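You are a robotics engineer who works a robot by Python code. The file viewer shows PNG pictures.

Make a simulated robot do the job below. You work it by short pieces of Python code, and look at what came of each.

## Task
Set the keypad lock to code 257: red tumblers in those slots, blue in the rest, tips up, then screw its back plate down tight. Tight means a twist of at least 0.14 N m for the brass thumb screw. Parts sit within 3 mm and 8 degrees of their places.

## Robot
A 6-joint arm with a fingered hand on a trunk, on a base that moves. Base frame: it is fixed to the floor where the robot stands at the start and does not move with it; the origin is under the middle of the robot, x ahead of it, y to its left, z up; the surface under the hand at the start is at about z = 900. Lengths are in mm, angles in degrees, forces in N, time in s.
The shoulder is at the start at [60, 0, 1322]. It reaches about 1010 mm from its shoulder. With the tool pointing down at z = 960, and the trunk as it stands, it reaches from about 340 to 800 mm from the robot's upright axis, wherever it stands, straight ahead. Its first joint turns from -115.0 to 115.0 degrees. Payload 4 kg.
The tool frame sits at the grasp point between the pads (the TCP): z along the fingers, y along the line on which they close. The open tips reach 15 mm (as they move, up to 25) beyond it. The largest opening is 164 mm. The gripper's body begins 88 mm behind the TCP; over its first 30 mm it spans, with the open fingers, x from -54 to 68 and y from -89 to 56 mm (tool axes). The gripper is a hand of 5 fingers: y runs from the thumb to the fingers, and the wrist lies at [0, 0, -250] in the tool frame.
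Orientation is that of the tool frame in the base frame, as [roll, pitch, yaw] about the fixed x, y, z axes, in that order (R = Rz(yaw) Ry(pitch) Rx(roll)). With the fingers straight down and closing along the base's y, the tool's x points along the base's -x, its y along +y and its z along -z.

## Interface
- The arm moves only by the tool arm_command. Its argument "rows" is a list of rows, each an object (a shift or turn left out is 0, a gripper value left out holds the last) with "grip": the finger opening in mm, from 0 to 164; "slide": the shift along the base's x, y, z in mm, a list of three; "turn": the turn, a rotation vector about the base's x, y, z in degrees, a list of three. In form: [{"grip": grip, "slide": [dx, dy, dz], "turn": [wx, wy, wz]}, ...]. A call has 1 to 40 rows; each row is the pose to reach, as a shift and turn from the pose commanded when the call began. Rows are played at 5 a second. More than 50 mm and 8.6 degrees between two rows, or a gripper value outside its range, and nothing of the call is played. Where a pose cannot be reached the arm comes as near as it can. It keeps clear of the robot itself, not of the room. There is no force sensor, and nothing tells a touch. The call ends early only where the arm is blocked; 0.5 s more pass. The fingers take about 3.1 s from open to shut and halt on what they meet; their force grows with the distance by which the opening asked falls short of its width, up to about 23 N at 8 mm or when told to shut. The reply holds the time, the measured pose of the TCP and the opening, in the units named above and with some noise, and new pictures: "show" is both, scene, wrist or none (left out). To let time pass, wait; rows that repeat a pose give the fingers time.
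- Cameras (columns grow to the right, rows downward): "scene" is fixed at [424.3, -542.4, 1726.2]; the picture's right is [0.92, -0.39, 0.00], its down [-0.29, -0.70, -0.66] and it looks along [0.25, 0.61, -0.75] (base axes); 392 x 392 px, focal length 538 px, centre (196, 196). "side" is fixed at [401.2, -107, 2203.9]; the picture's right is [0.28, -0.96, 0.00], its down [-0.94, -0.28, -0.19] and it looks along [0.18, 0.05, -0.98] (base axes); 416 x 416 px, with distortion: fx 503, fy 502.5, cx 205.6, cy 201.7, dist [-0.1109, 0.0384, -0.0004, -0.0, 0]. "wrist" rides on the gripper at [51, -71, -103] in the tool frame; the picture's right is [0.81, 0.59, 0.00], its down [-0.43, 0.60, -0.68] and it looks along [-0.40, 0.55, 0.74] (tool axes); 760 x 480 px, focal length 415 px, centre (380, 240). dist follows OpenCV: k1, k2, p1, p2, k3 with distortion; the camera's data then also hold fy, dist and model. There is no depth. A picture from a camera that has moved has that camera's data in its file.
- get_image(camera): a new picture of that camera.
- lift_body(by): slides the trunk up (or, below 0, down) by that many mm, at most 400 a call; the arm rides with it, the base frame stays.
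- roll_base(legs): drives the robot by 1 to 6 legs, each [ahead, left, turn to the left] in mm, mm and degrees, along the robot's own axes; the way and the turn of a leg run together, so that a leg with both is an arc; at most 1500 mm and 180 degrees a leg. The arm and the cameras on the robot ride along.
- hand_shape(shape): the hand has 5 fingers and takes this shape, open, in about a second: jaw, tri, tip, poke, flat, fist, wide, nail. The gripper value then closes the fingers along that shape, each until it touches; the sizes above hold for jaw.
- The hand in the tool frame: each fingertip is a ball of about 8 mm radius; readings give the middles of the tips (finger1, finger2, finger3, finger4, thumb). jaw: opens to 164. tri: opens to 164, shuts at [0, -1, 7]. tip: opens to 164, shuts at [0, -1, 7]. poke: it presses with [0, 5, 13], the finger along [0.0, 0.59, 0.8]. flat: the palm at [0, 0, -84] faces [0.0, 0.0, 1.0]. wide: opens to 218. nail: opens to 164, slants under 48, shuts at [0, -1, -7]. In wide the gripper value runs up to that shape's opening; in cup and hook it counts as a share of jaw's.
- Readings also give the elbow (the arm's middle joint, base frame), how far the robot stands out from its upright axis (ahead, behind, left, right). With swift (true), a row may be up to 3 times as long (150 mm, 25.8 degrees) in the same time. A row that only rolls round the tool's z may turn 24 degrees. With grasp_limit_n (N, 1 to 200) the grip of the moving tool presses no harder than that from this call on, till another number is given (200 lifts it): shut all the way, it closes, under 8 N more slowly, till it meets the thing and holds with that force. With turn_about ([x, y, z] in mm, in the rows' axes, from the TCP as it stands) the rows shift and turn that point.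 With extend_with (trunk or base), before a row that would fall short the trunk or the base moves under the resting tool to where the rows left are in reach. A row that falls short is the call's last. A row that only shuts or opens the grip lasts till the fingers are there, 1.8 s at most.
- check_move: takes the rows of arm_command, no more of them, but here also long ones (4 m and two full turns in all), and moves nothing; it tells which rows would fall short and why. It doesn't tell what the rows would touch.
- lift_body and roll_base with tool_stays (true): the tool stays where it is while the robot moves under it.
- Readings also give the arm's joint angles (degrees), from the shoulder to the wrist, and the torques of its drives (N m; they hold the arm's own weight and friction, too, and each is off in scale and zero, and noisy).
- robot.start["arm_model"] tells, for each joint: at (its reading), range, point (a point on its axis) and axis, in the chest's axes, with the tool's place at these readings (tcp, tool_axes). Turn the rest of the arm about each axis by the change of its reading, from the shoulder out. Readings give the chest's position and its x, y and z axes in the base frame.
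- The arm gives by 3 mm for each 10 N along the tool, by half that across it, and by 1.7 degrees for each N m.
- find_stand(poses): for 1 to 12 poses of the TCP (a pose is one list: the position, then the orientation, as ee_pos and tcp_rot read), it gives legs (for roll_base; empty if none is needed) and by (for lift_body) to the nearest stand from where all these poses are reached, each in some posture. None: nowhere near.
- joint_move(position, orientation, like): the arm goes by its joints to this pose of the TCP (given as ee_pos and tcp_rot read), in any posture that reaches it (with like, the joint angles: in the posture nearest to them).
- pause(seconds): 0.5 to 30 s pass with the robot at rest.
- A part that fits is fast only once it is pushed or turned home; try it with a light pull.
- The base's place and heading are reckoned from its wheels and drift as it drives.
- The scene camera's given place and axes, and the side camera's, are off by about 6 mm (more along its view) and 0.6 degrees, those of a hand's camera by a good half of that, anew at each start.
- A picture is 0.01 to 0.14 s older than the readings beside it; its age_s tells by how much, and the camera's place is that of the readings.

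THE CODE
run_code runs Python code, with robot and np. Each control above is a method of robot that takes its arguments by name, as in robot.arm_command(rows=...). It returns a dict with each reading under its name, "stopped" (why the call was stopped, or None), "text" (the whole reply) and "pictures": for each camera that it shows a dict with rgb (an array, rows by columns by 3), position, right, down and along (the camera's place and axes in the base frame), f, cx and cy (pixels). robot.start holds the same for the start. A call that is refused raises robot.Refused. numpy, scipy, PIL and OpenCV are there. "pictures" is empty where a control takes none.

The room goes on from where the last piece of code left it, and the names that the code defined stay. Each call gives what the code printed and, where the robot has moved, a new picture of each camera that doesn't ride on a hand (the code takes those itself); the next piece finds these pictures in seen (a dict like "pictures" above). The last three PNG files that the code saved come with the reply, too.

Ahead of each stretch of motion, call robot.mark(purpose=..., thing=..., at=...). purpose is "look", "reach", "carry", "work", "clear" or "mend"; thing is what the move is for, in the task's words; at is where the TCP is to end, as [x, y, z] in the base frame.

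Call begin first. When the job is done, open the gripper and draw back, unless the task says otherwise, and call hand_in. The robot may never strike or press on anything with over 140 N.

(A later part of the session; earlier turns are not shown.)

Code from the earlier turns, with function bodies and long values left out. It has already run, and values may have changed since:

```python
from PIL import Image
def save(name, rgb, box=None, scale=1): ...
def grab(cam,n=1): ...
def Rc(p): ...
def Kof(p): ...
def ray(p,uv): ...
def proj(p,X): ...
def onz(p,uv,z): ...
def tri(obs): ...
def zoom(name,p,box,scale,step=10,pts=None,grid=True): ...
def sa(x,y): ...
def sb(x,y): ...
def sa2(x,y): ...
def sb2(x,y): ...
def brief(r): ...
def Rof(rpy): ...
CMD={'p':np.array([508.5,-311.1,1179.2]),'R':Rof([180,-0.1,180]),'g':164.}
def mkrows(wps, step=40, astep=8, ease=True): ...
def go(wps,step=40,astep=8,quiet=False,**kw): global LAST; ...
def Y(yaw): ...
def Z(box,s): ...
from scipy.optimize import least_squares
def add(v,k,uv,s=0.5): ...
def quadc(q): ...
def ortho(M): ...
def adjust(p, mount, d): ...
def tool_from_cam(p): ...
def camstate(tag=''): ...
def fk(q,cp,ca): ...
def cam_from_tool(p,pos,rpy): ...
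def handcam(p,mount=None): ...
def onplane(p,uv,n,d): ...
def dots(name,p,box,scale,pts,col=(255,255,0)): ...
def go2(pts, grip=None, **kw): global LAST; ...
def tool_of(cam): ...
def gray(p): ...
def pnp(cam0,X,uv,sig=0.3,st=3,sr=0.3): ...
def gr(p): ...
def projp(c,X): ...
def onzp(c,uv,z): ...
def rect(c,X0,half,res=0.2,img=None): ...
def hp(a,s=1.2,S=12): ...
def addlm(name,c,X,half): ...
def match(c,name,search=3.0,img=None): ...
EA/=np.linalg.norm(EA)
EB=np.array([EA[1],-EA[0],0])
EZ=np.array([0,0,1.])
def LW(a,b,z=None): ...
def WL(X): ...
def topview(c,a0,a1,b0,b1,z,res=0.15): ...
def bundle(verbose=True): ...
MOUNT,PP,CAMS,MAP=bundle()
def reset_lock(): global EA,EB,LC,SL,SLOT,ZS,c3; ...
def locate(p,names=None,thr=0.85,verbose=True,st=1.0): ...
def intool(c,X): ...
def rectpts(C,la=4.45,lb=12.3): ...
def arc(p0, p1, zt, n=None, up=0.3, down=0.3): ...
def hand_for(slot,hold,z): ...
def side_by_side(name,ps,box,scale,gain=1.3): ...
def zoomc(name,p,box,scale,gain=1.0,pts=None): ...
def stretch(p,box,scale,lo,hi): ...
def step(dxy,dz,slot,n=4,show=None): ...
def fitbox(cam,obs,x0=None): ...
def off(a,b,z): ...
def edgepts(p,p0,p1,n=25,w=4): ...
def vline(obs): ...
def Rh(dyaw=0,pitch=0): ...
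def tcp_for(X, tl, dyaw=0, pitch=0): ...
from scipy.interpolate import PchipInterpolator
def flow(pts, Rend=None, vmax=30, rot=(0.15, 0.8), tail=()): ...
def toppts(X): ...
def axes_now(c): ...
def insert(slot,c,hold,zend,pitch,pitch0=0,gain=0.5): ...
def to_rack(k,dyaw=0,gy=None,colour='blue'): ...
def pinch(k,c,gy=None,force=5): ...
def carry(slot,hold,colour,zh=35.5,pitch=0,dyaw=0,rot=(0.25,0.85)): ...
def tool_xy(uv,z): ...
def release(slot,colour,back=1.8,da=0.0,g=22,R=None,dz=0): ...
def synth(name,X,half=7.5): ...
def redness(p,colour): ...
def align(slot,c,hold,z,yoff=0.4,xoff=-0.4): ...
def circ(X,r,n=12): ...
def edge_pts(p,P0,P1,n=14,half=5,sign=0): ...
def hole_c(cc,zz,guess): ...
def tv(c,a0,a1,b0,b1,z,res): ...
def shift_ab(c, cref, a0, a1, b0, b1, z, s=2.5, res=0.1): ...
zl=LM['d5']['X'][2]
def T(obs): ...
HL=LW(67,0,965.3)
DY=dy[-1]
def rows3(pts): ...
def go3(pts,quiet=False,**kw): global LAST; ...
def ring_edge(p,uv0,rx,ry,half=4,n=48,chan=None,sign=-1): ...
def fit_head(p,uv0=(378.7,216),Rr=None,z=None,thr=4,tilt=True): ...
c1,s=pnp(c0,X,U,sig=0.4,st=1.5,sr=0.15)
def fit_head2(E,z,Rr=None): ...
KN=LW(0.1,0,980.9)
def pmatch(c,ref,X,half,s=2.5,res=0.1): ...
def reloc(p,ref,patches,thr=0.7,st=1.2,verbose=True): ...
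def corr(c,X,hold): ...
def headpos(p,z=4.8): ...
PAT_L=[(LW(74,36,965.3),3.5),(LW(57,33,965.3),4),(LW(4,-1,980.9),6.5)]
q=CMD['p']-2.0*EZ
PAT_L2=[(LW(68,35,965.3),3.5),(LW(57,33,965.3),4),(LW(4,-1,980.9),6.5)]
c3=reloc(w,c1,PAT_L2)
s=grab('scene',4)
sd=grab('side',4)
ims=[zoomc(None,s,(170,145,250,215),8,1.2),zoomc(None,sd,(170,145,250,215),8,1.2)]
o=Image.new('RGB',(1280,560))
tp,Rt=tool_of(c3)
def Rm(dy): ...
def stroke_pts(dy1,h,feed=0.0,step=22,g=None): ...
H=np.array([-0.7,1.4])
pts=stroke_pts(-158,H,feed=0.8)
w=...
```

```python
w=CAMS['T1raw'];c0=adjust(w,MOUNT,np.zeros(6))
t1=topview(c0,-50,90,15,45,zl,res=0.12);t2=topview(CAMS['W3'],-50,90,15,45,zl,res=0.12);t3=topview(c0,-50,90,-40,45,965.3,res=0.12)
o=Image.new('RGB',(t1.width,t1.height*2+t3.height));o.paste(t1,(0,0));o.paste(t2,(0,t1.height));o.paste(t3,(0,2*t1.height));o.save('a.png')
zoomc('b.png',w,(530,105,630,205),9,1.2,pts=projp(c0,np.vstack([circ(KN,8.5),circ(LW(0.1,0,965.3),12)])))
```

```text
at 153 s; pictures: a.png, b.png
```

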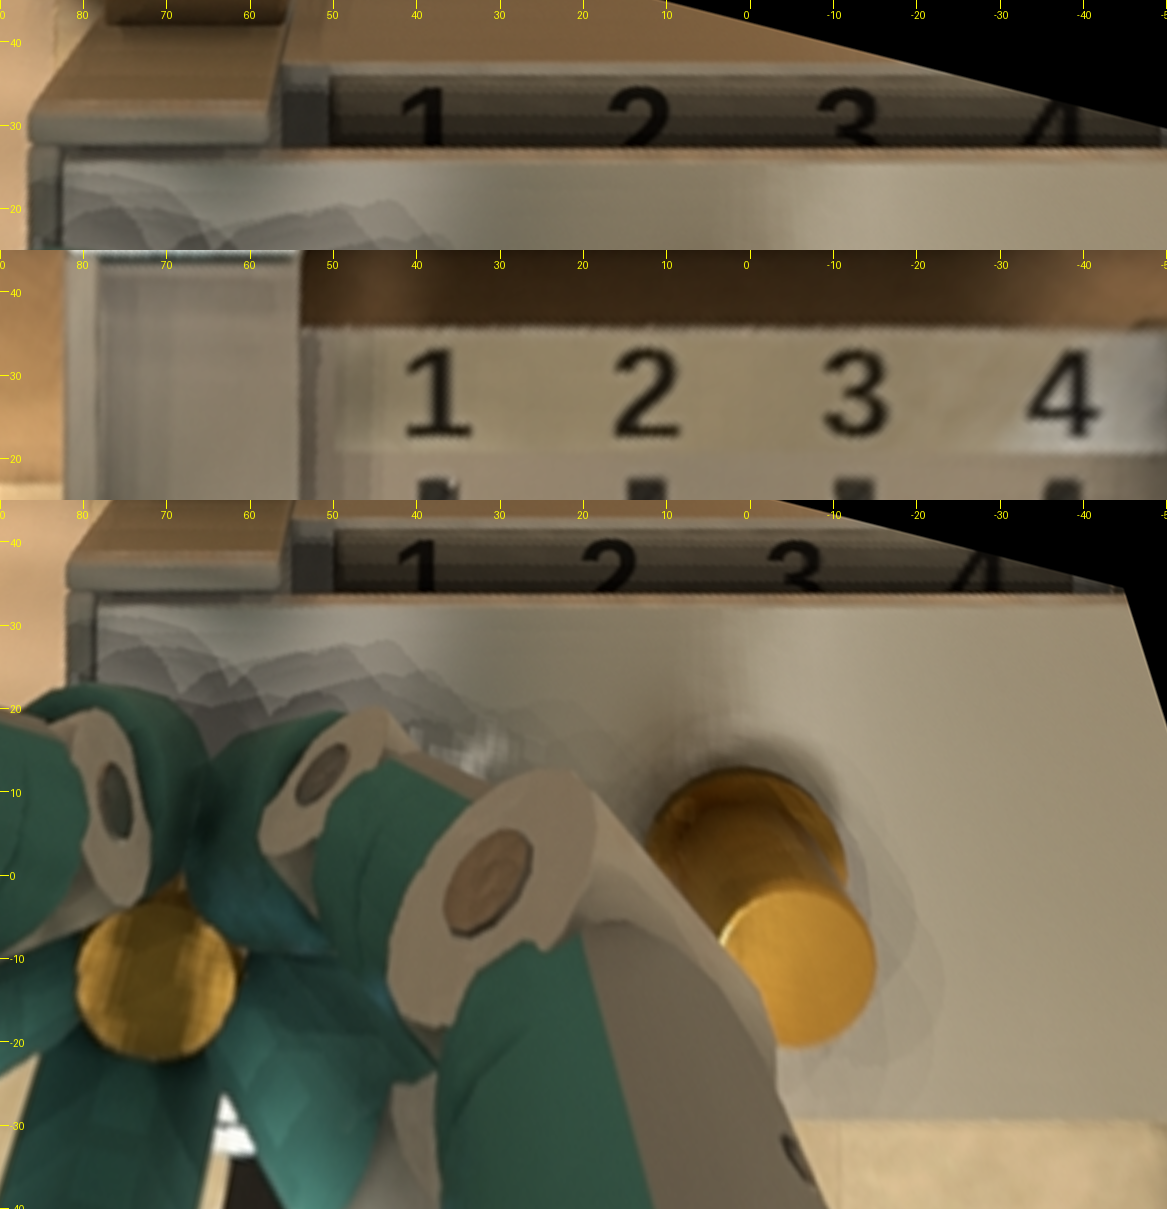

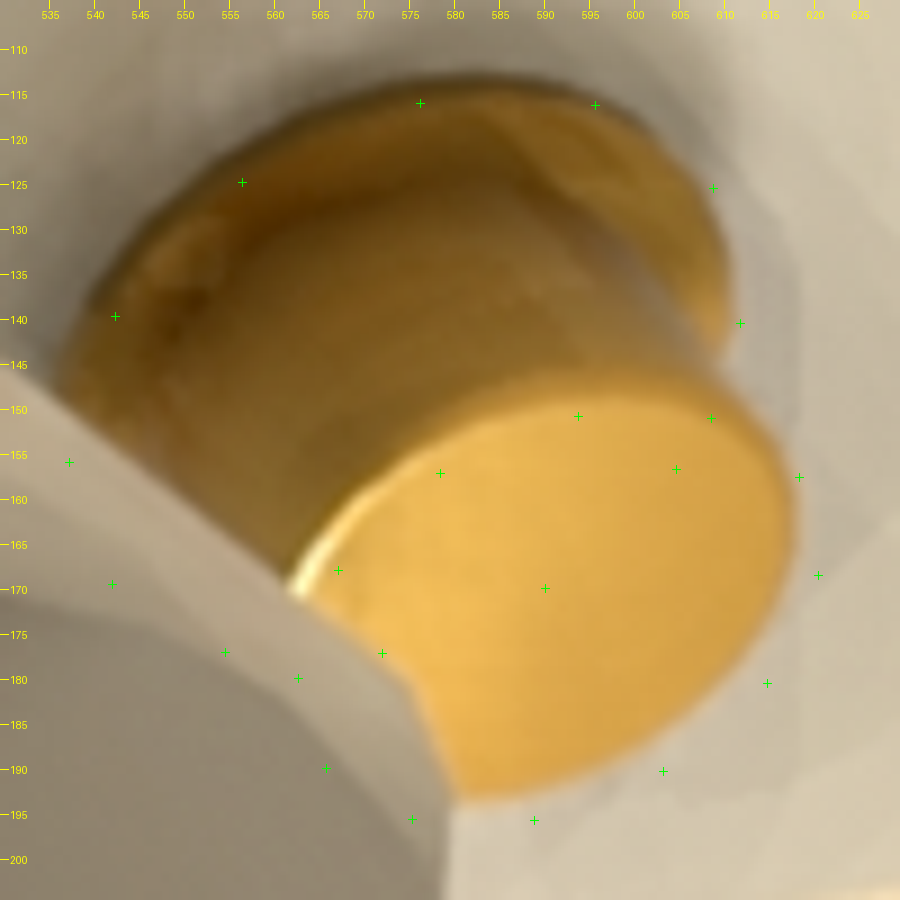

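```python
def back_pts(dy1,q,g=28,step=23.5):
    p0=CMD['p'];dy0=CMD['dy'];tot=abs(dy1-dy0);n=int(np.ceil(tot/step+0.9));wts=np.ones(n);wts[0]=wts[-1]=0.55
    fr=np.cumsum(wts)/wts.sum()
    return [(p0,dy0,g)]+[(p0+(q-p0)*min(1,f*2),dy0+(dy1-dy0)*f,g) for f in fr]
AXL=LW(66.3,0.5,985.8)
pts=back_pts(172,AXL);print(len(pts))
robot.mark(purpose='work',thing='brass thumb screw',at=AXL.tolist())
r=go3(pts)
w=grab('wrist',4);c3=reloc(w,c1,PAT_L2+PAT_L[:1]);print('hole in tool',intool(c3,HL).round(2));CAMS['T1b']=c3
zoomc('a.png',w,(320,150,440,260),8,1.2,pts=projp(c3,np.vstack([circ(LW(67.1,0,982.8),8.1),circ(LW(67.1,0,972.8),9)])))
save('b.png',w['rgb'])
```

```text
16
cmd [624.8  23.3 985.8] 172.0 got [624.2, 25.0, 986.9] [179.8, 0.0, -103.7] grip 28.1 t 157.6 
 tips [[20.4, -7.4, 8.0], [12.9, 18.2, 5.8], [-12.8, 18.8, 7.1], [-21.1, -7.4, 6.1], [-0.1, -21.6, 7.1]] 
 j [-1.8, 37.1, 0.0, 115.8, 0.2, 27.2, -164.7] tq [1.23, -20.14, 0.33, -5.6, 0.23, -0.55, -0.11]
TCP [ 67.59  -1.43 987.37] -cmd [-1.79  1.48  1.57] corr [ 0.1  -0.26  0.29 -0.02  0.   -0.03] [0.88, 0.78] [[-0.0, -0.1], [0.0, 0.1]]
hole in tool [ 0.43 -1.62 22.06]
at 158 s; pictures: scene, side, a.png, b.png
```

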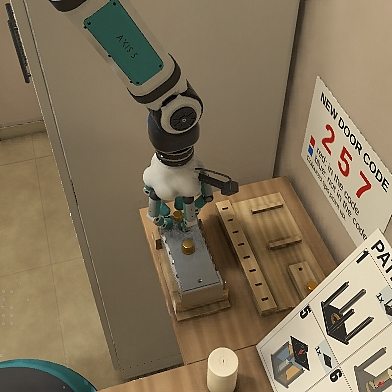

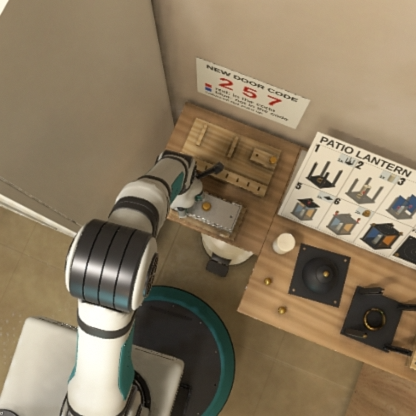

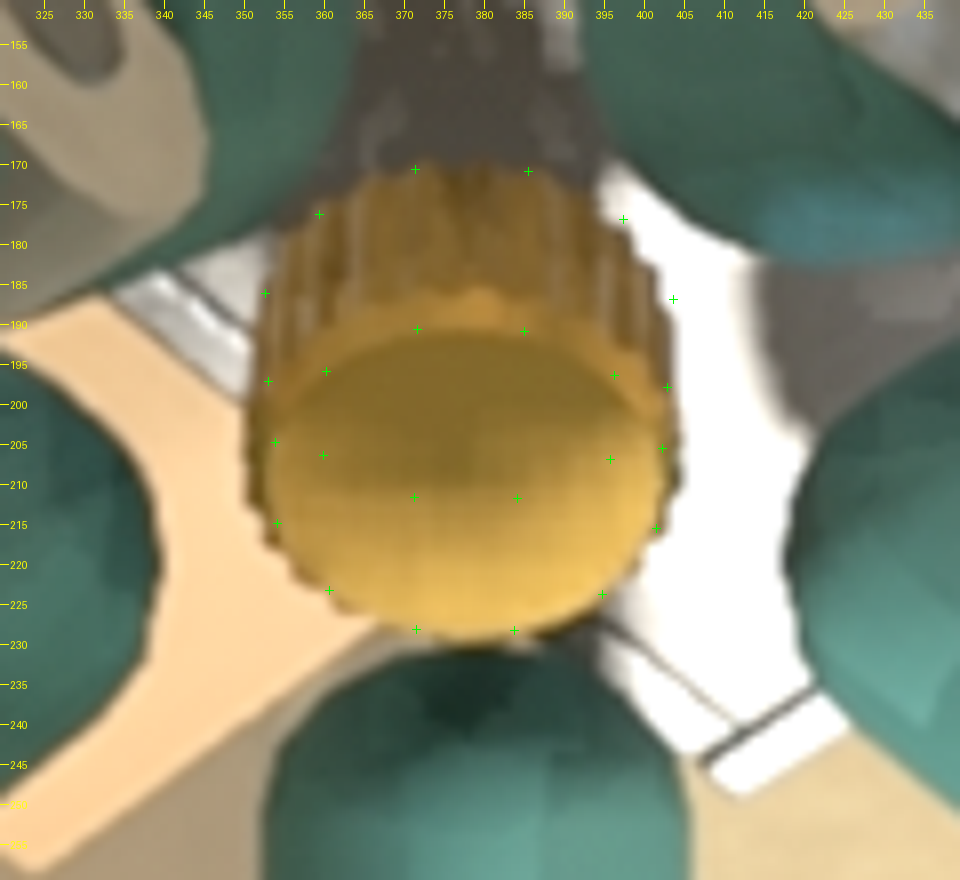

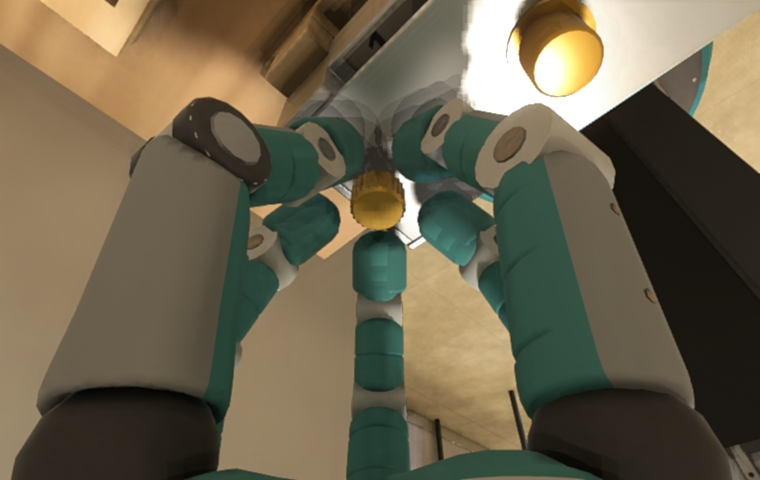

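```python
def turn_in(q,dy1,feed=0.9,h=(0,0),**kw):
    sv=CMD['p'];CMD['p']=q;pts=stroke_pts(dy1,h,feed=feed,step=23.5);CMD['p']=sv
    first=[(q,CMD['dy'],0)] if np.linalg.norm(q-sv)<1e-6 else [(q,CMD['dy'],None),(q,CMD['dy'],0)]
    robot.mark(purpose='work',thing='brass thumb screw',at=pts[-1][0].tolist())
    return go3(first+pts,**kw)
r=turn_in(CMD['p']+0.7*EB-0.3*EA,-158,feed=0.9)
w=grab('wrist',4);CAMS['T2raw']=w
cT1,s=pnp(adjust(CAMS['T1raw'],MOUNT,np.zeros(6)),np.array([LW(37.6,31,zl),LW(-12.5,31,zl)]),projp(adjust(CAMS['T1raw'],MOUNT,np.zeros(6)),np.array([LW(38.25,32.4,zl),LW(-11.7,32.4,zl)])),sig=0.2,st=1.2,sr=0.08);print(WL(tool_of(cT1)[0]))
PAT_E=[(LW(37.6,30.5,zl),3.5),(LW(12.5,30.5,zl),3.5),(LW(-12.5,30.5,zl),3.5),(LW(79,32,965.3),4),(LW(-3,2,980.9),7)]
c4=reloc(w,cT1,PAT_E);print('hole in tool',intool(c4,HL).round(2))
side_by_side('a.png',[CAMS['T1raw'],w],(335,170,425,250),7,1.3)
```

```text
cmd [625.4  22.9 984.9] -158.0 got [623.5, 24.1, 985.2] [-180.0, -0.2, -74.2] grip 12.5 t 161.8 
 tips [[12.1, -4.0, 6.3], [8.0, 11.2, 5.3], [-8.6, 12.2, 5.6], [-12.9, -5.1, 5.5], [-0.2, -13.8, 7.4]] 
 j [-1.8, 37.3, 0.0, 115.7, -0.3, 26.9, 166.2] tq [1.77, -19.39, 0.54, -4.82, -0.09, 0.16, -0.18]
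[ 66.39419919   1.28835023 987.92288174]
TCP [ 6.6290e+01 -1.9000e-01  9.8632e+02] -cmd [-1.36  0.42  1.42] corr [-0.73 -0.44  0.34  0.01 -0.    0.04] [0.99, 1.0, 0.99, 0.98, 0.97] [[-0.0, 0.0], [-0.0, -0.0], [-0.0, -0.1], [0.1, 0.1], [-0.0, 0.0]]
hole in tool [-0.59 -0.49 21.02]
at 162 s; pictures: scene, side, a.png
```

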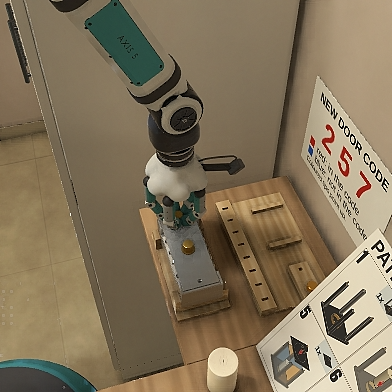

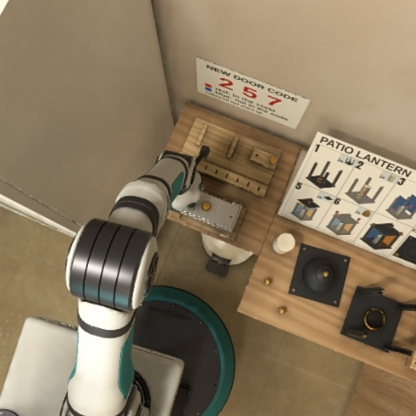

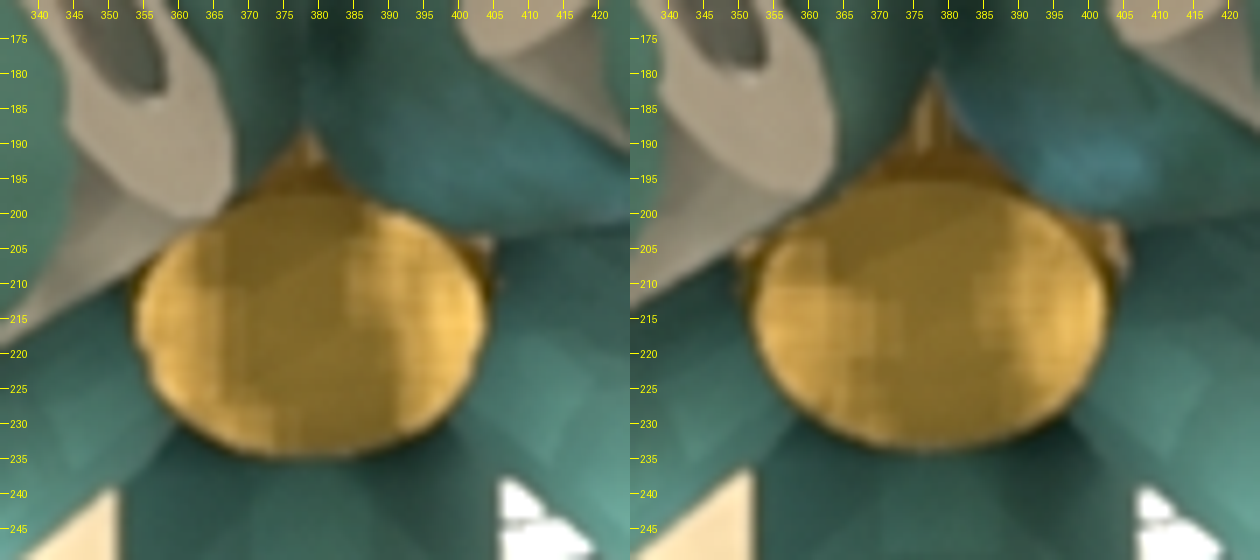

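```python
def head_z(c,AX,uv0=(377.5,214.5)):
    E=ring_edge(c,uv0,24.7,19,half=3);E=E[(E[:,2]>4)&(E[:,1]>uv0[1]-6)]
    def res(x):
        Q=np.array([onzp(c,u,x[0]) for u in E[:,:2]]);C=LW(AX[0]+x[1],AX[1]+x[2],x[0]);return np.r_[(np.linalg.norm(Q-C,axis=1)-8.15)/0.08,x[1]/0.05,x[2]/0.05]
    s=least_squares(res,[982,0,0],loss='soft_l1');return s.x.round(2),np.std(s.fun[:-2]).round(2)
print('after 1',head_z(cT1,(67.1,0),(378.7,216)),head_z(CAMS['T1b'],(67.1,0),(377.5,210)))
print('after 2',head_z(c4,(67.1,0)))
```

```text
after 1 (array([9.8327e+02, 5.0000e-02, 2.0000e-02]), np.float64(1.72)) (array([9.8298e+02, 1.6000e-01, 3.0000e-02]), np.float64(5.05))
after 2 (array([9.8256e+02, 3.0000e-02, 1.0000e-02]), np.float64(0.95))
at 162 s; pictures: none, as the robot has not moved
```

```python
def cycle(q,dyA=175,dyB=-161,feed=0.7,g=27,**kw):
    b=back_pts(dyA,q,g=g,step=23.9)
    sv=dict(CMD);CMD['p']=q;CMD['dy']=dyA;f=stroke_pts(dyB,(0,0),feed=feed,step=23.9);CMD.update(sv)
    robot.mark(purpose='work',thing='brass thumb screw',at=f[-1][0].tolist())
    return go3(b+[(q,dyA,0)]+f,**kw)
AXL=CMD['p'].copy();AXL[2]=985.4
r=cycle(AXL)
w=grab('wrist',4);c4=reloc(w,cT1,PAT_E);print('hole in tool',intool(c4,HL).round(2),head_z(c4,(67.1,0)));CAMS['T3']=c4
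side_by_side('a.png',[CAMS['T2raw'],w],(335,170,425,250),7,1.3)
```

```text
cmd [625.4  22.9 984.7] -161.0 got [624.4, 25.0, 985.1] [179.7, -0.1, -76.9] grip 13.0 t 170.6 
 tips [[12.1, -4.0, 6.3], [8.0, 11.2, 5.3], [-7.2, 11.0, 6.1], [-14.3, -4.7, 7.0], [0.4, -13.6, 6.3]] 
 j [-1.8, 37.5, 0.0, 115.5, -0.2, 27.2, 168.9] tq [-0.24, -21.48, 0.41, -7.09, 0.44, -0.83, -0.15]
TCP [ 6.623e+01 -3.000e-01  9.854e+02] -cmd [-1.47  0.38  0.7 ] corr [-0.28  0.41  0.41 -0.01 -0.02  0.12] [0.97, 0.98, 0.72, 0.95, 0.95] [[0.0, 0.1], [-0.1, 0.1], [0.3, -0.7], [0.0, 0.2], [-0.4, -0.0]]
hole in tool [-0.62 -0.7  20.1 ] (array([9.8183e+02, 5.0000e-02, 2.0000e-02]), np.float64(1.09))
at 171 s; pictures: scene, side, a.png
```

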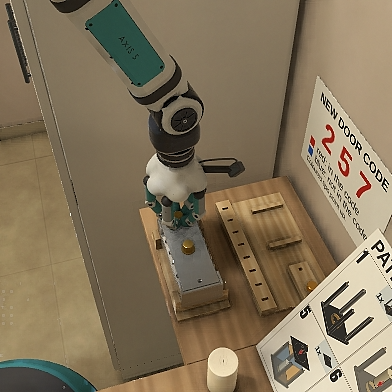

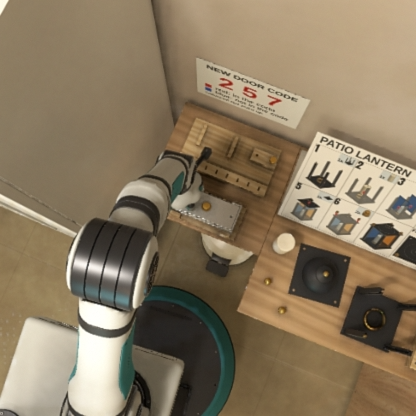

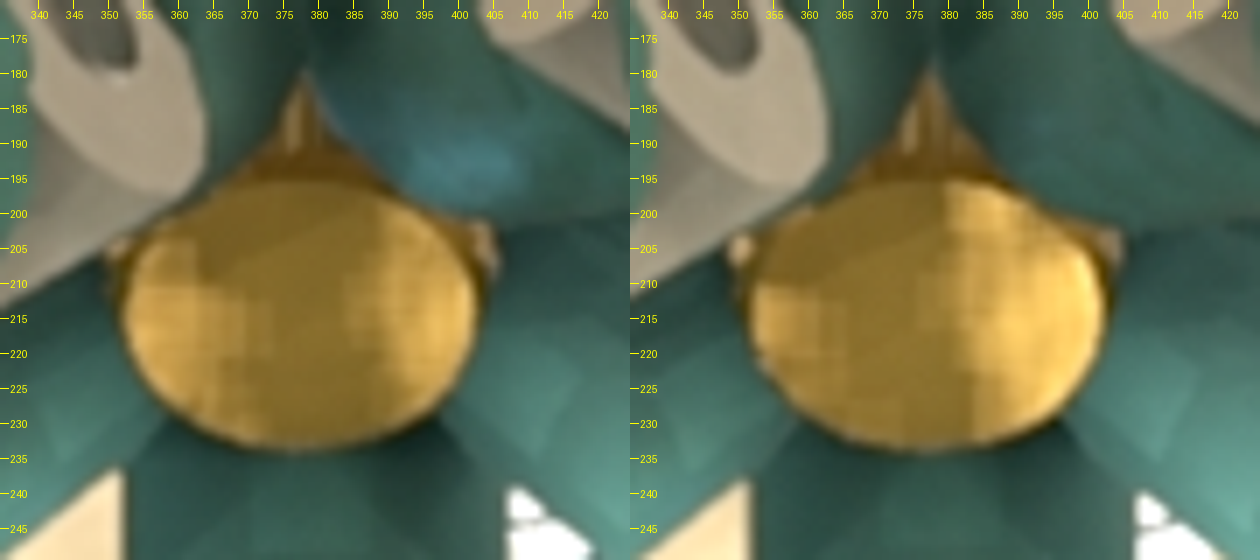

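```python
r=cycle(AXL-0.1*EZ)
w=grab('wrist',4);c4=reloc(w,cT1,PAT_E,thr=0.8);print('hole in tool',intool(c4,HL).round(2),head_z(c4,(67.1,0)));CAMS['T4']=c4
side_by_side('a.png',[CAMS['T3'],w],(335,170,425,250),7,1.3)
```

```text
cmd [625.4  22.9 984.6] -161.0 got [624.8, 25.0, 985.0] [179.8, 0.2, -76.9] grip 14.2 t 179.9 
 tips [[13.0, -4.2, 7.0], [8.0, 11.2, 5.3], [-7.1, 11.7, 6.2], [-13.0, -4.8, 5.9], [0.4, -13.6, 6.3]] 
 j [-1.6, 37.5, 0.0, 115.5, 0.4, 27.1, 168.2] tq [0.01, -21.09, 0.33, -6.44, 0.19, -0.06, -0.16]
TCP [ 6.6250e+01 -1.0000e-02  9.8518e+02] -cmd [-1.18  0.37  0.58] corr [-0.74  0.91 -0.04 -0.01 -0.    0.02] [0.97, 0.98, 0.81, 0.96, 0.94] [[0.0, 0.2], [-0.0, 0.1], [0.2, -0.4], [-0.0, -0.0], [-0.3, -0.0]]
hole in tool [-0.64 -0.35 19.88] (array([9.8105e+02, 7.0000e-02, 2.0000e-02]), np.float64(1.32))
at 180 s; pictures: scene, side, a.png
```

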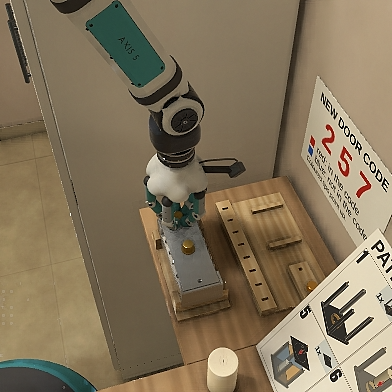

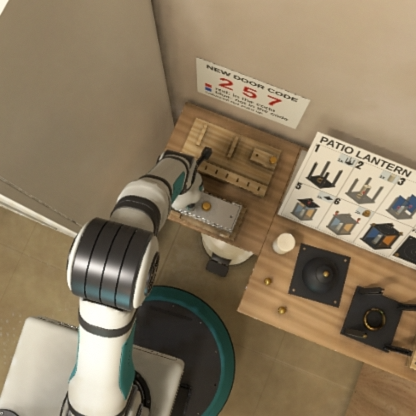

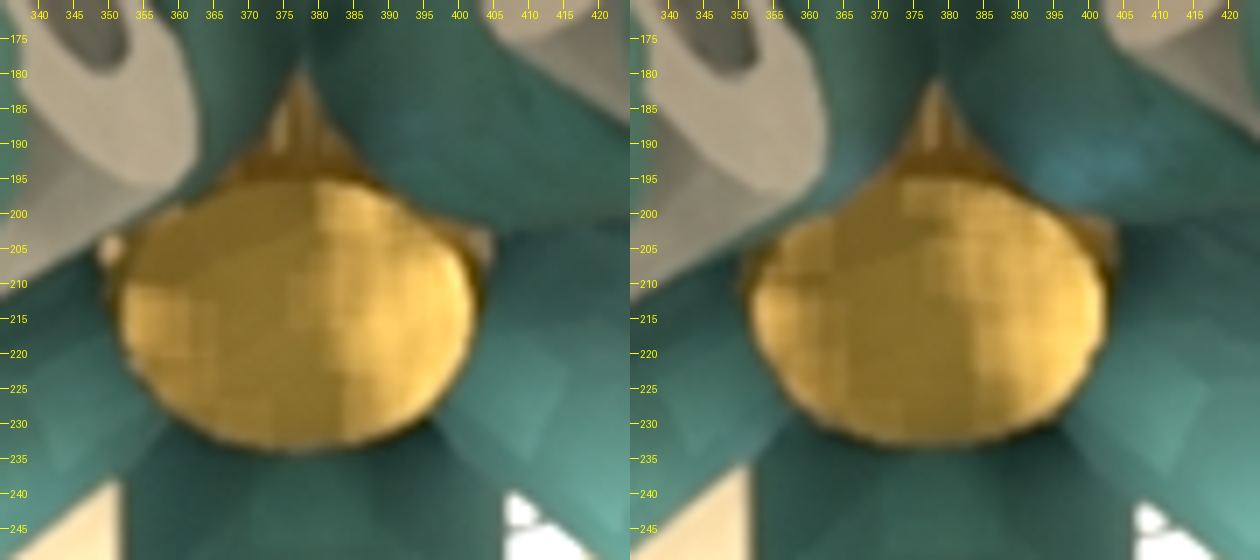

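```python
def regrip(q,dyA=175,g=27,**kw):
    robot.mark(purpose='work',thing='brass thumb screw',at=q.tolist())
    return go3(back_pts(dyA,q,g=g,step=23.9)+[(q,dyA,0)],quiet=True,**kw)
def feel(dyB,seg=84,stop=0.11,idle=-0.18):
    while CMD['dy']>dyB+1:
        d0=CMD['dy'];d1=max(dyB,d0-seg);n=int(np.ceil((d0-d1)/23.9));p0=CMD['p']
        r=go3([(p0-EZ*0.8/360*(d0-d1)*i/n,d0+(d1-d0)*i/n) for i in range(1,n+1)],quiet=True)
        tq=r['joint torques'][6]-idle;print(round(d1),'j7',r['joint angles'][6],'yaw',r['tcp_rot'],'twist',round(tq,2),'grip',r['grip_width'],'t',r['t'])
        if tq>stop or r['stopped']: return True
    return False
r=regrip(AXL-0.2*EZ);print(r['joint torques'],r['grip_width'])
tight=feel(-161)
w=grab('wrist',4)
if not tight:
    c4=reloc(w,cT1,PAT_E,thr=0.8);print('hole in tool',intool(c4,HL).round(2),head_z(c4,(67.1,0)));CAMS['T5']=c4
side_by_side('a.png',[CAMS['T4'],w],(335,170,425,250),7,1.3);save('b.png',w['rgb'])
```

```text
[1.01, -18.95, 0.52, -6.08, 0.07, -0.44, -0.15] 13.8
91 j7 -83.3 yaw [-179.9, -0.1, 175.1] twist -0.01 grip 11.1 t 187.4
7 j7 0.9 yaw [-179.8, 0.1, 90.9] twist -0.06 grip 11.1 t 188.7
-77 j7 85.0 yaw [179.9, -0.1, 6.6] twist 0.02 grip 11.2 t 190.1
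-161 j7 168.4 yaw [179.9, 0.1, -77.1] twist -0.01 grip 11.3 t 191.2
TCP [6.6330e+01 1.0000e-02 9.8568e+02] -cmd [-1.16  0.45  1.22] corr [-1.25 -0.16 -0.94  0.03 -0.01  0.1 ] [0.97, 0.98, 0.96, 0.95] [[0.1, 0.1], [0.1, -0.1], [-0.0, 0.2], [-0.1, -0.1]]
hole in tool [-0.53 -0.28 20.38] (array([9.803e+02, 9.000e-02, 1.000e-02]), np.float64(1.22))
at 191 s; pictures: scene, side, a.png, b.png
```

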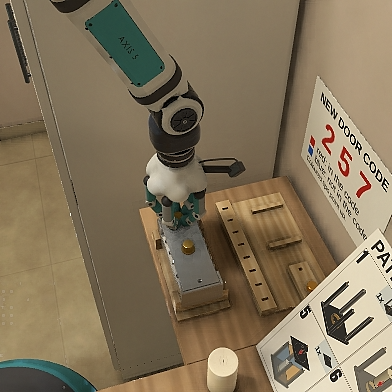

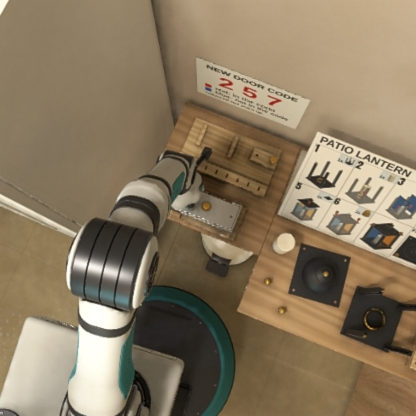

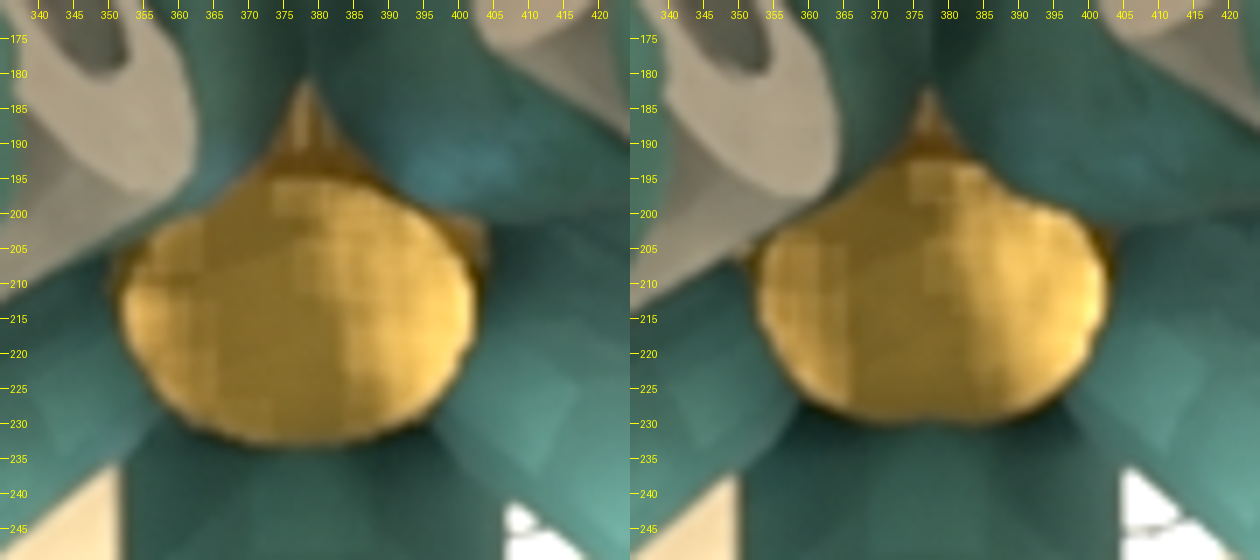

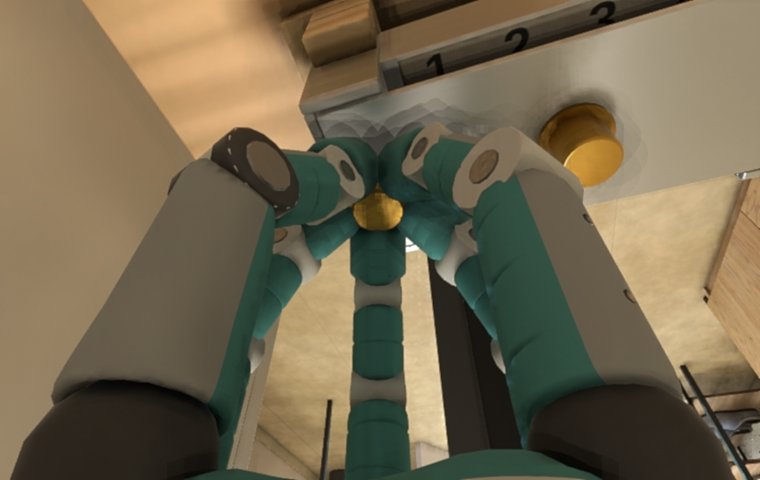

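```python
r=regrip(AXL-0.6*EZ);print(r['joint torques'],r['grip_width'])
tight=feel(-161,seg=112)
w=grab('wrist',4)
if not tight:
    c4=reloc(w,cT1,PAT_E,thr=0.8);print('hole in tool',intool(c4,HL).round(2),head_z(c4,(67.1,0),(377.5,212)));CAMS['T6']=c4
side_by_side('a.png',[CAMS['T5'],w],(335,170,425,250),7,1.3);save('b.png',w['rgb'])
```

```text
[0.78, -19.84, 0.33, -5.7, 0.12, -0.44, -0.24] 13.0
63 j7 -54.6 yaw [-179.9, 0.3, 146.8] twist 0.0 grip 13.1 t 198.7
-49 j7 57.1 yaw [180.0, 0.5, 35.0] twist 0.1 grip 13.3 t 200.2
-161 j7 167.6 yaw [179.8, 0.2, -76.6] twist 0.36 grip 13.8 t 201.7
at 202 s; pictures: scene, side, a.png, b.png
```

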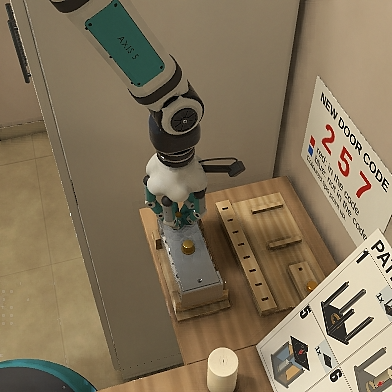

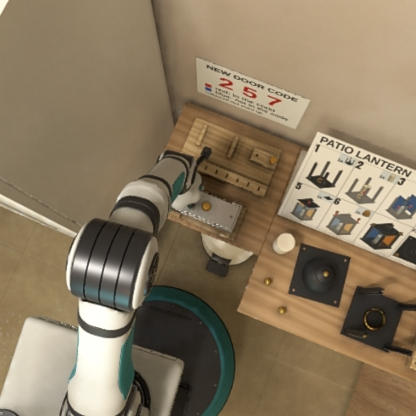

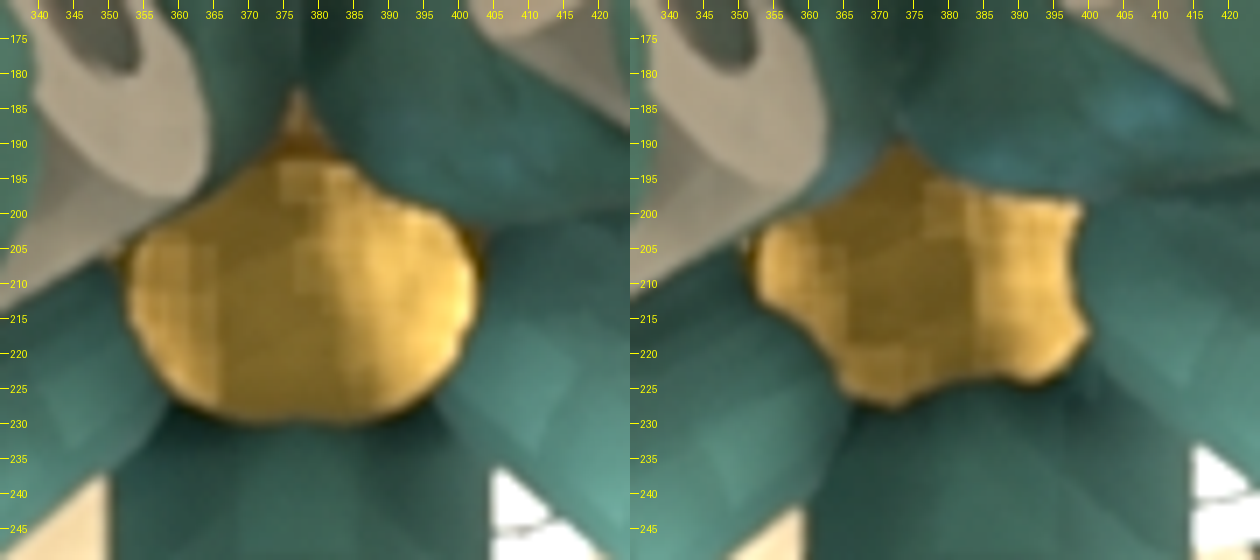

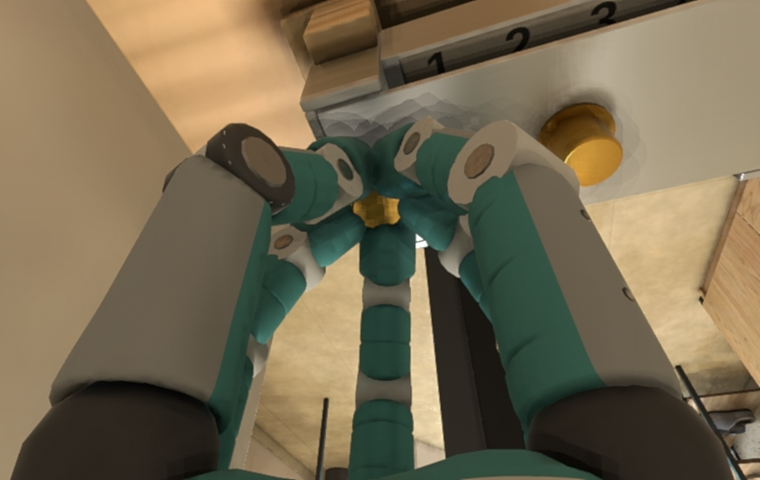

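```python
for nm in ('S1a','S1g','A','B'):
    cc=CAMS[nm]
    E=np.array([LW(-175.5,63.5+(213-63.5)*t,903+259*t) for t in np.linspace(0,0.6,7)])
    print(nm,projp(cc,E).round(0).tolist())
E=np.array([LW(-175.5,63.5+(213-63.5)*t,903+259*t) for t in np.linspace(0,0.7,15)])
ims=[zoomc(None,CAMS['S1a'],(0,150,80,480),3,1.2,pts=projp(CAMS['S1a'],E)),zoomc(None,CAMS['A'],(160,150,240,480),3,1.2,pts=projp(CAMS['A'],E)),zoomc(None,CAMS['B'],(210,150,290,480),3,1.2,pts=projp(CAMS['B'],E))]
o=Image.new('RGB',(720,990))
for i,im in enumerate(ims): o.paste(im,(240*i,0))
o.save('a.png')
cc=CAMS['S1a'];zoomc('b.png',cc,(295,215,360,280),12,1.3,pts=projp(cc,np.vstack([circ(MAP['sc2']+0.5*EZ,9),circ(MAP['sc2']-9.5*EZ,9)])))
```

```text
S1a [[8.0, 168.0], [9.0, 221.0], [10.0, 283.0], [10.0, 356.0], [11.0, 443.0], [13.0, 551.0], [14.0, 685.0]]
S1g [[-19.0, 192.0], [-21.0, 251.0], [-23.0, 320.0], [-25.0, 404.0], [-28.0, 506.0], [-32.0, 634.0], [-36.0, 799.0]]
A [[192.0, 258.0], [197.0, 297.0], [203.0, 340.0], [210.0, 386.0], [217.0, 436.0], [224.0, 491.0], [233.0, 551.0]]
B [[239.0, 287.0], [246.0, 325.0], [253.0, 366.0], [261.0, 410.0], [269.0, 457.0], [278.0, 509.0], [288.0, 565.0]]
at 202 s; pictures: a.png, b.png
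```

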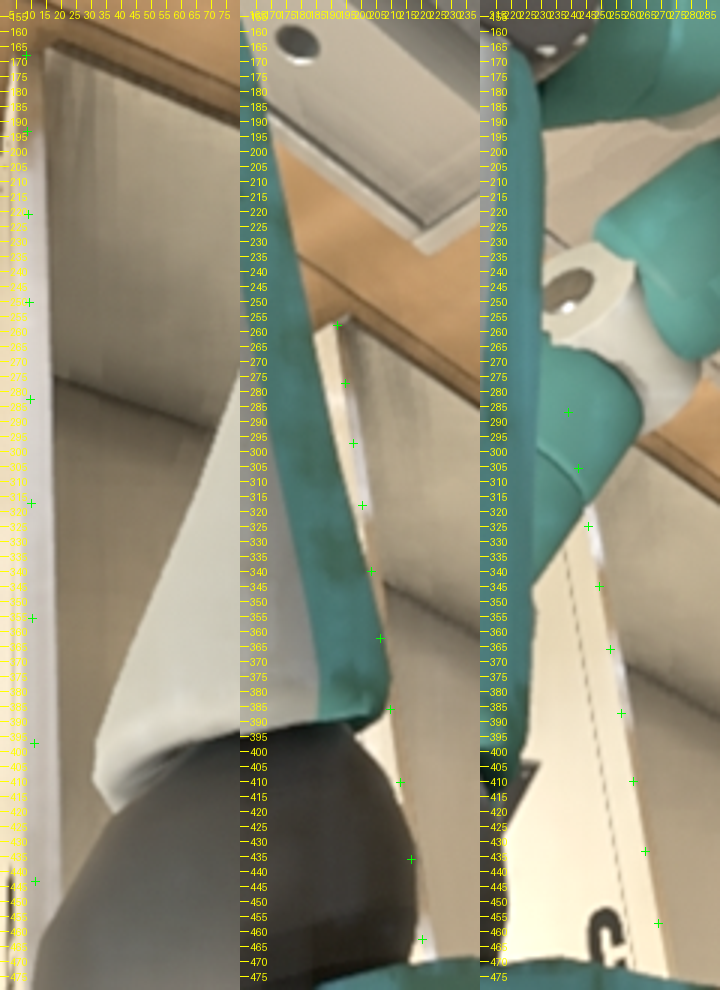

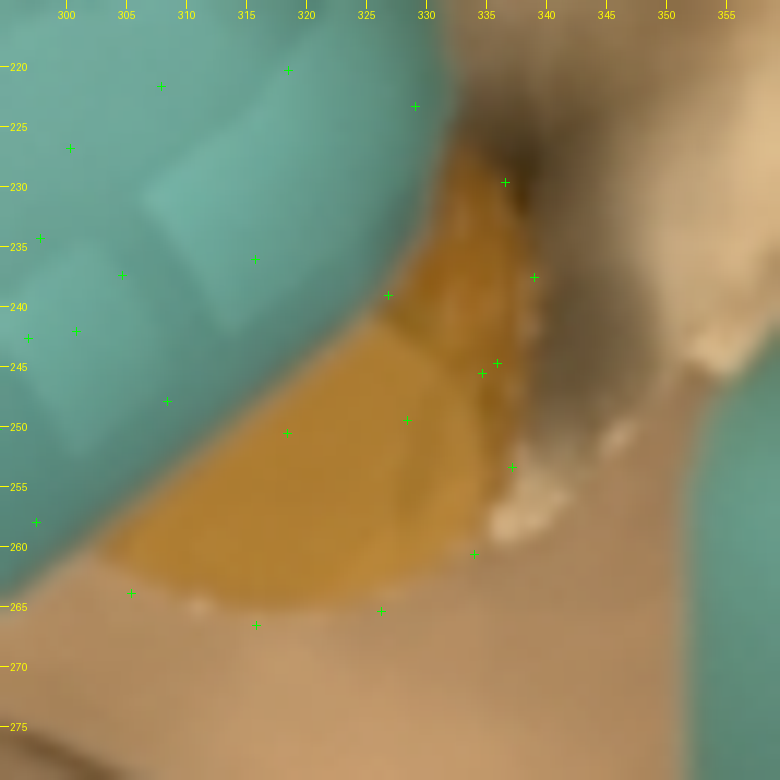

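```python
p0=CMD['p'].copy();d0=CMD['dy']
q=p0+24*EZ+3*EB
robot.mark(purpose='clear',thing='brass thumb screw',at=q.tolist())
r=go3([(p0,d0,35),(p0+4*EZ,d0),(p0+13*EZ,d0+3),(q,d0+9)])
w=grab('wrist',4);c5=reloc(w,cT1,PAT_E,thr=0.7);CAMS['L1']=c5
zoomc('a.png',w,(320,110,440,220),8,1.2,pts=projp(c5,np.vstack([circ(LW(67.1,0,979.7),8.15),circ(LW(67.1,0,969.7),9)])))
save('b.png',w['rgb'])
```

```text
cmd [ 628.4   22.6 1008.1] -152.0 got [628.5, 21.2, 1009.0] [179.8, -0.1, -68.1] grip 34.4 t 204.5 
 tips [[24.7, -8.5, 6.9], [14.3, 20.1, 7.1], [-13.4, 20.8, 7.4], [-25.1, -8.6, 5.7], [0.2, -25.1, 6.5]] 
 j [-1.6, 34.4, 0.0, 115.8, -0.3, 29.9, 159.9] tq [1.54, -19.03, 0.31, -6.3, 0.26, -0.52, -0.2]
TCP [  65.04    2.81 1010.14] -cmd [-1.48 -0.82  2.09] corr [-0.4  -0.47 -0.21  0.01  0.    0.04] [0.88, 0.96, 0.96] [[0.0, 0.2], [0.1, -0.0], [-0.1, -0.2]]
at 204 s; pictures: scene, side, a.png, b.png
```

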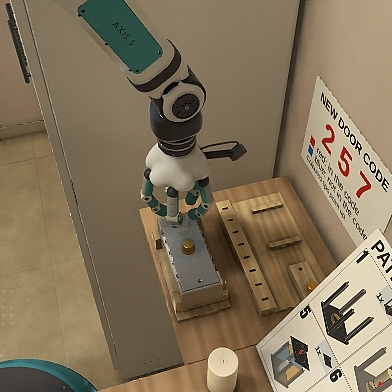

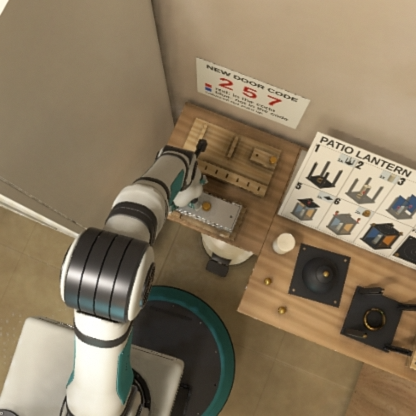

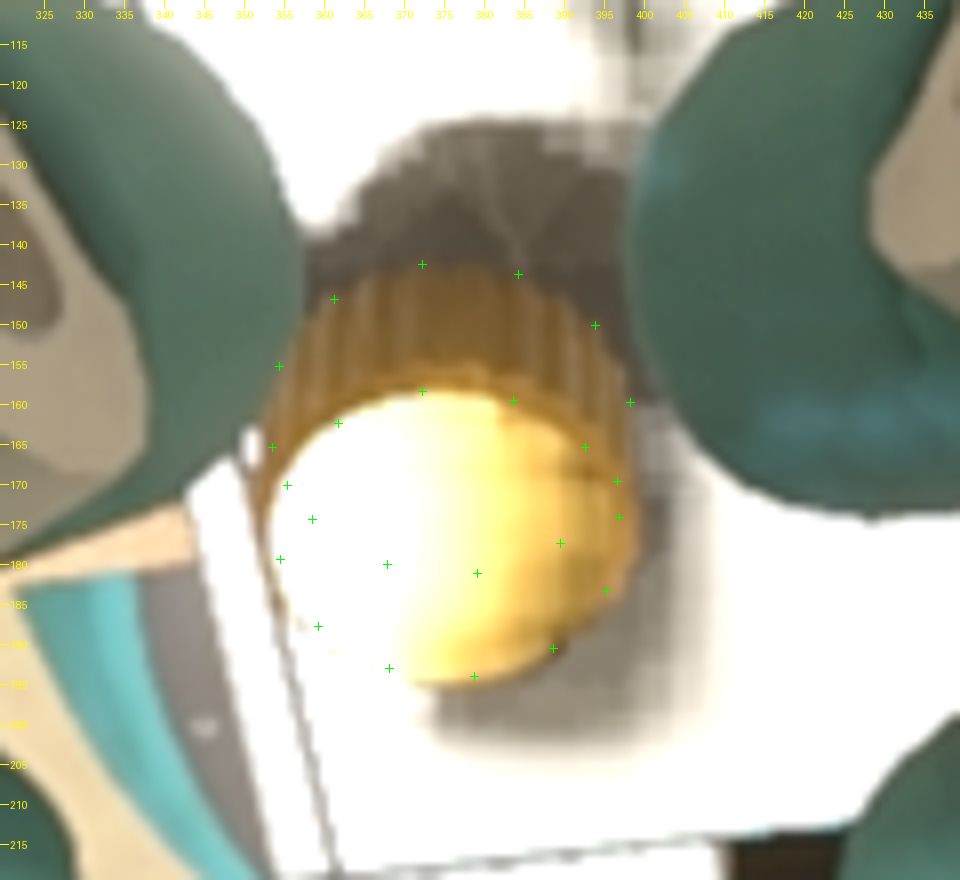

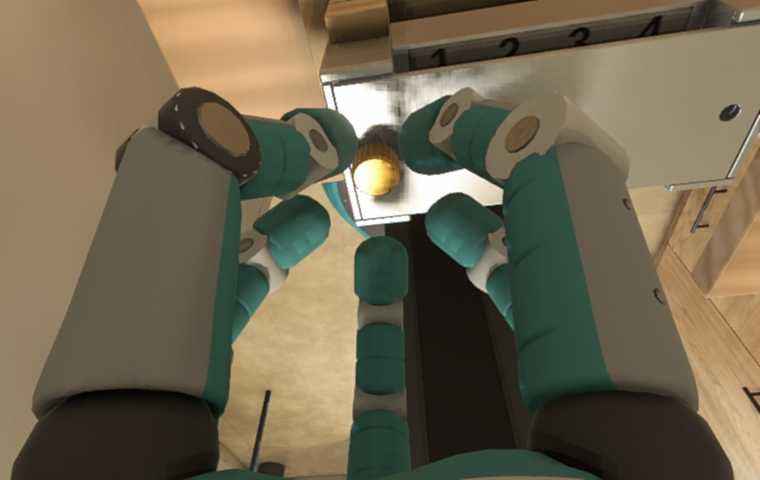

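```python
topview(c5,-90,90,-42,42,965.3,res=0.14).save('c.png')
S2=MAP['sc2'].copy();S2[2]=934.0
q=S2+np.array([0.1,-0.9,0]);q[2]=956
def path3(P,dy1,n,rot=(0,0.85),lead=0.45):
    P=np.array([CMD['p']]+list(P));s=np.r_[0,np.cumsum(np.linalg.norm(np.diff(P,axis=0),axis=1))];f=PchipInterpolator(s,P)
    d0=CMD['dy'];m=int(np.ceil(abs(dy1-d0)/8.5+0.5));wts=np.ones(m);wts[-1]=0.5;fr=np.cumsum(wts)/wts.sum();n=max(n,m)
    out=[]
    for i in range(1,n+1):
        t=i/n;e=lead*(1-(1-t)**2)+(1-lead)*t*t*(3-2*t)
        out.append((f(e*s[-1]),d0+(dy1-d0)*fr[min(i,m)-1]))
    return out
pts=path3([LW(30,50,1014),LW(-45,135,1000),LW(-98,180,972),q],-18,19,lead=0.15)
for a,d in pts:
    cam=WL(a)[:2]+112*np.array([np.cos(np.radians(54+d)),-np.sin(np.radians(54+d))]);print(WL(a).round(0).tolist(),round(d),cam.round(0))
print(robot.check_move(rows=rows3(pts))['text'])
```

```text
[62.0, 9.0, 1009.0] -144 [ 63. 121.]
[57.0, 16.0, 1011.0] -136 [ 73. 127.]
[49.0, 26.0, 1012.0] -128 [ 81. 133.]
[41.0, 37.0, 1013.0] -120 [ 87. 139.]
[30.0, 50.0, 1014.0] -111 [ 91. 144.]
[19.0, 63.0, 1014.0] -103 [ 92. 148.]
[7.0, 78.0, 1012.0] -95 [ 91. 152.]
[-6.0, 94.0, 1010.0] -87 [ 87. 155.]
[-20.0, 109.0, 1007.0] -79 [ 82. 156.]
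[-33.0, 123.0, 1003.0] -71 [ 74. 156.]
[-47.0, 137.0, 999.0] -63 [ 64. 154.]
[-60.0, 150.0, 994.0] -55 [ 52. 151.]
[-73.0, 161.0, 988.0] -46 [ 38. 147.]
[-85.0, 171.0, 981.0] -38 [ 23. 141.]
[-95.0, 178.0, 974.0] -30 [  8. 133.]
[-103.0, 183.0, 968.0] -22 [ -7. 123.]
[-108.0, 185.0, 962.0] -18 [-18. 120.]
[-112.0, 187.0, 957.0] -18 [-21. 121.]
[-113.0, 188.0, 956.0] -18 [-22. 122.]
every row is in reach
fingertips at the last pose, as now bent (base frame): [[795.0, -147.0, 950.0], [817.0, -167.0, 950.0], [806.0, -194.0, 950.0], [775.0, -192.0, 951.0], [769.0, -162.0, 950.0]]
at 204 s; pictures: scene, side, c.png
```

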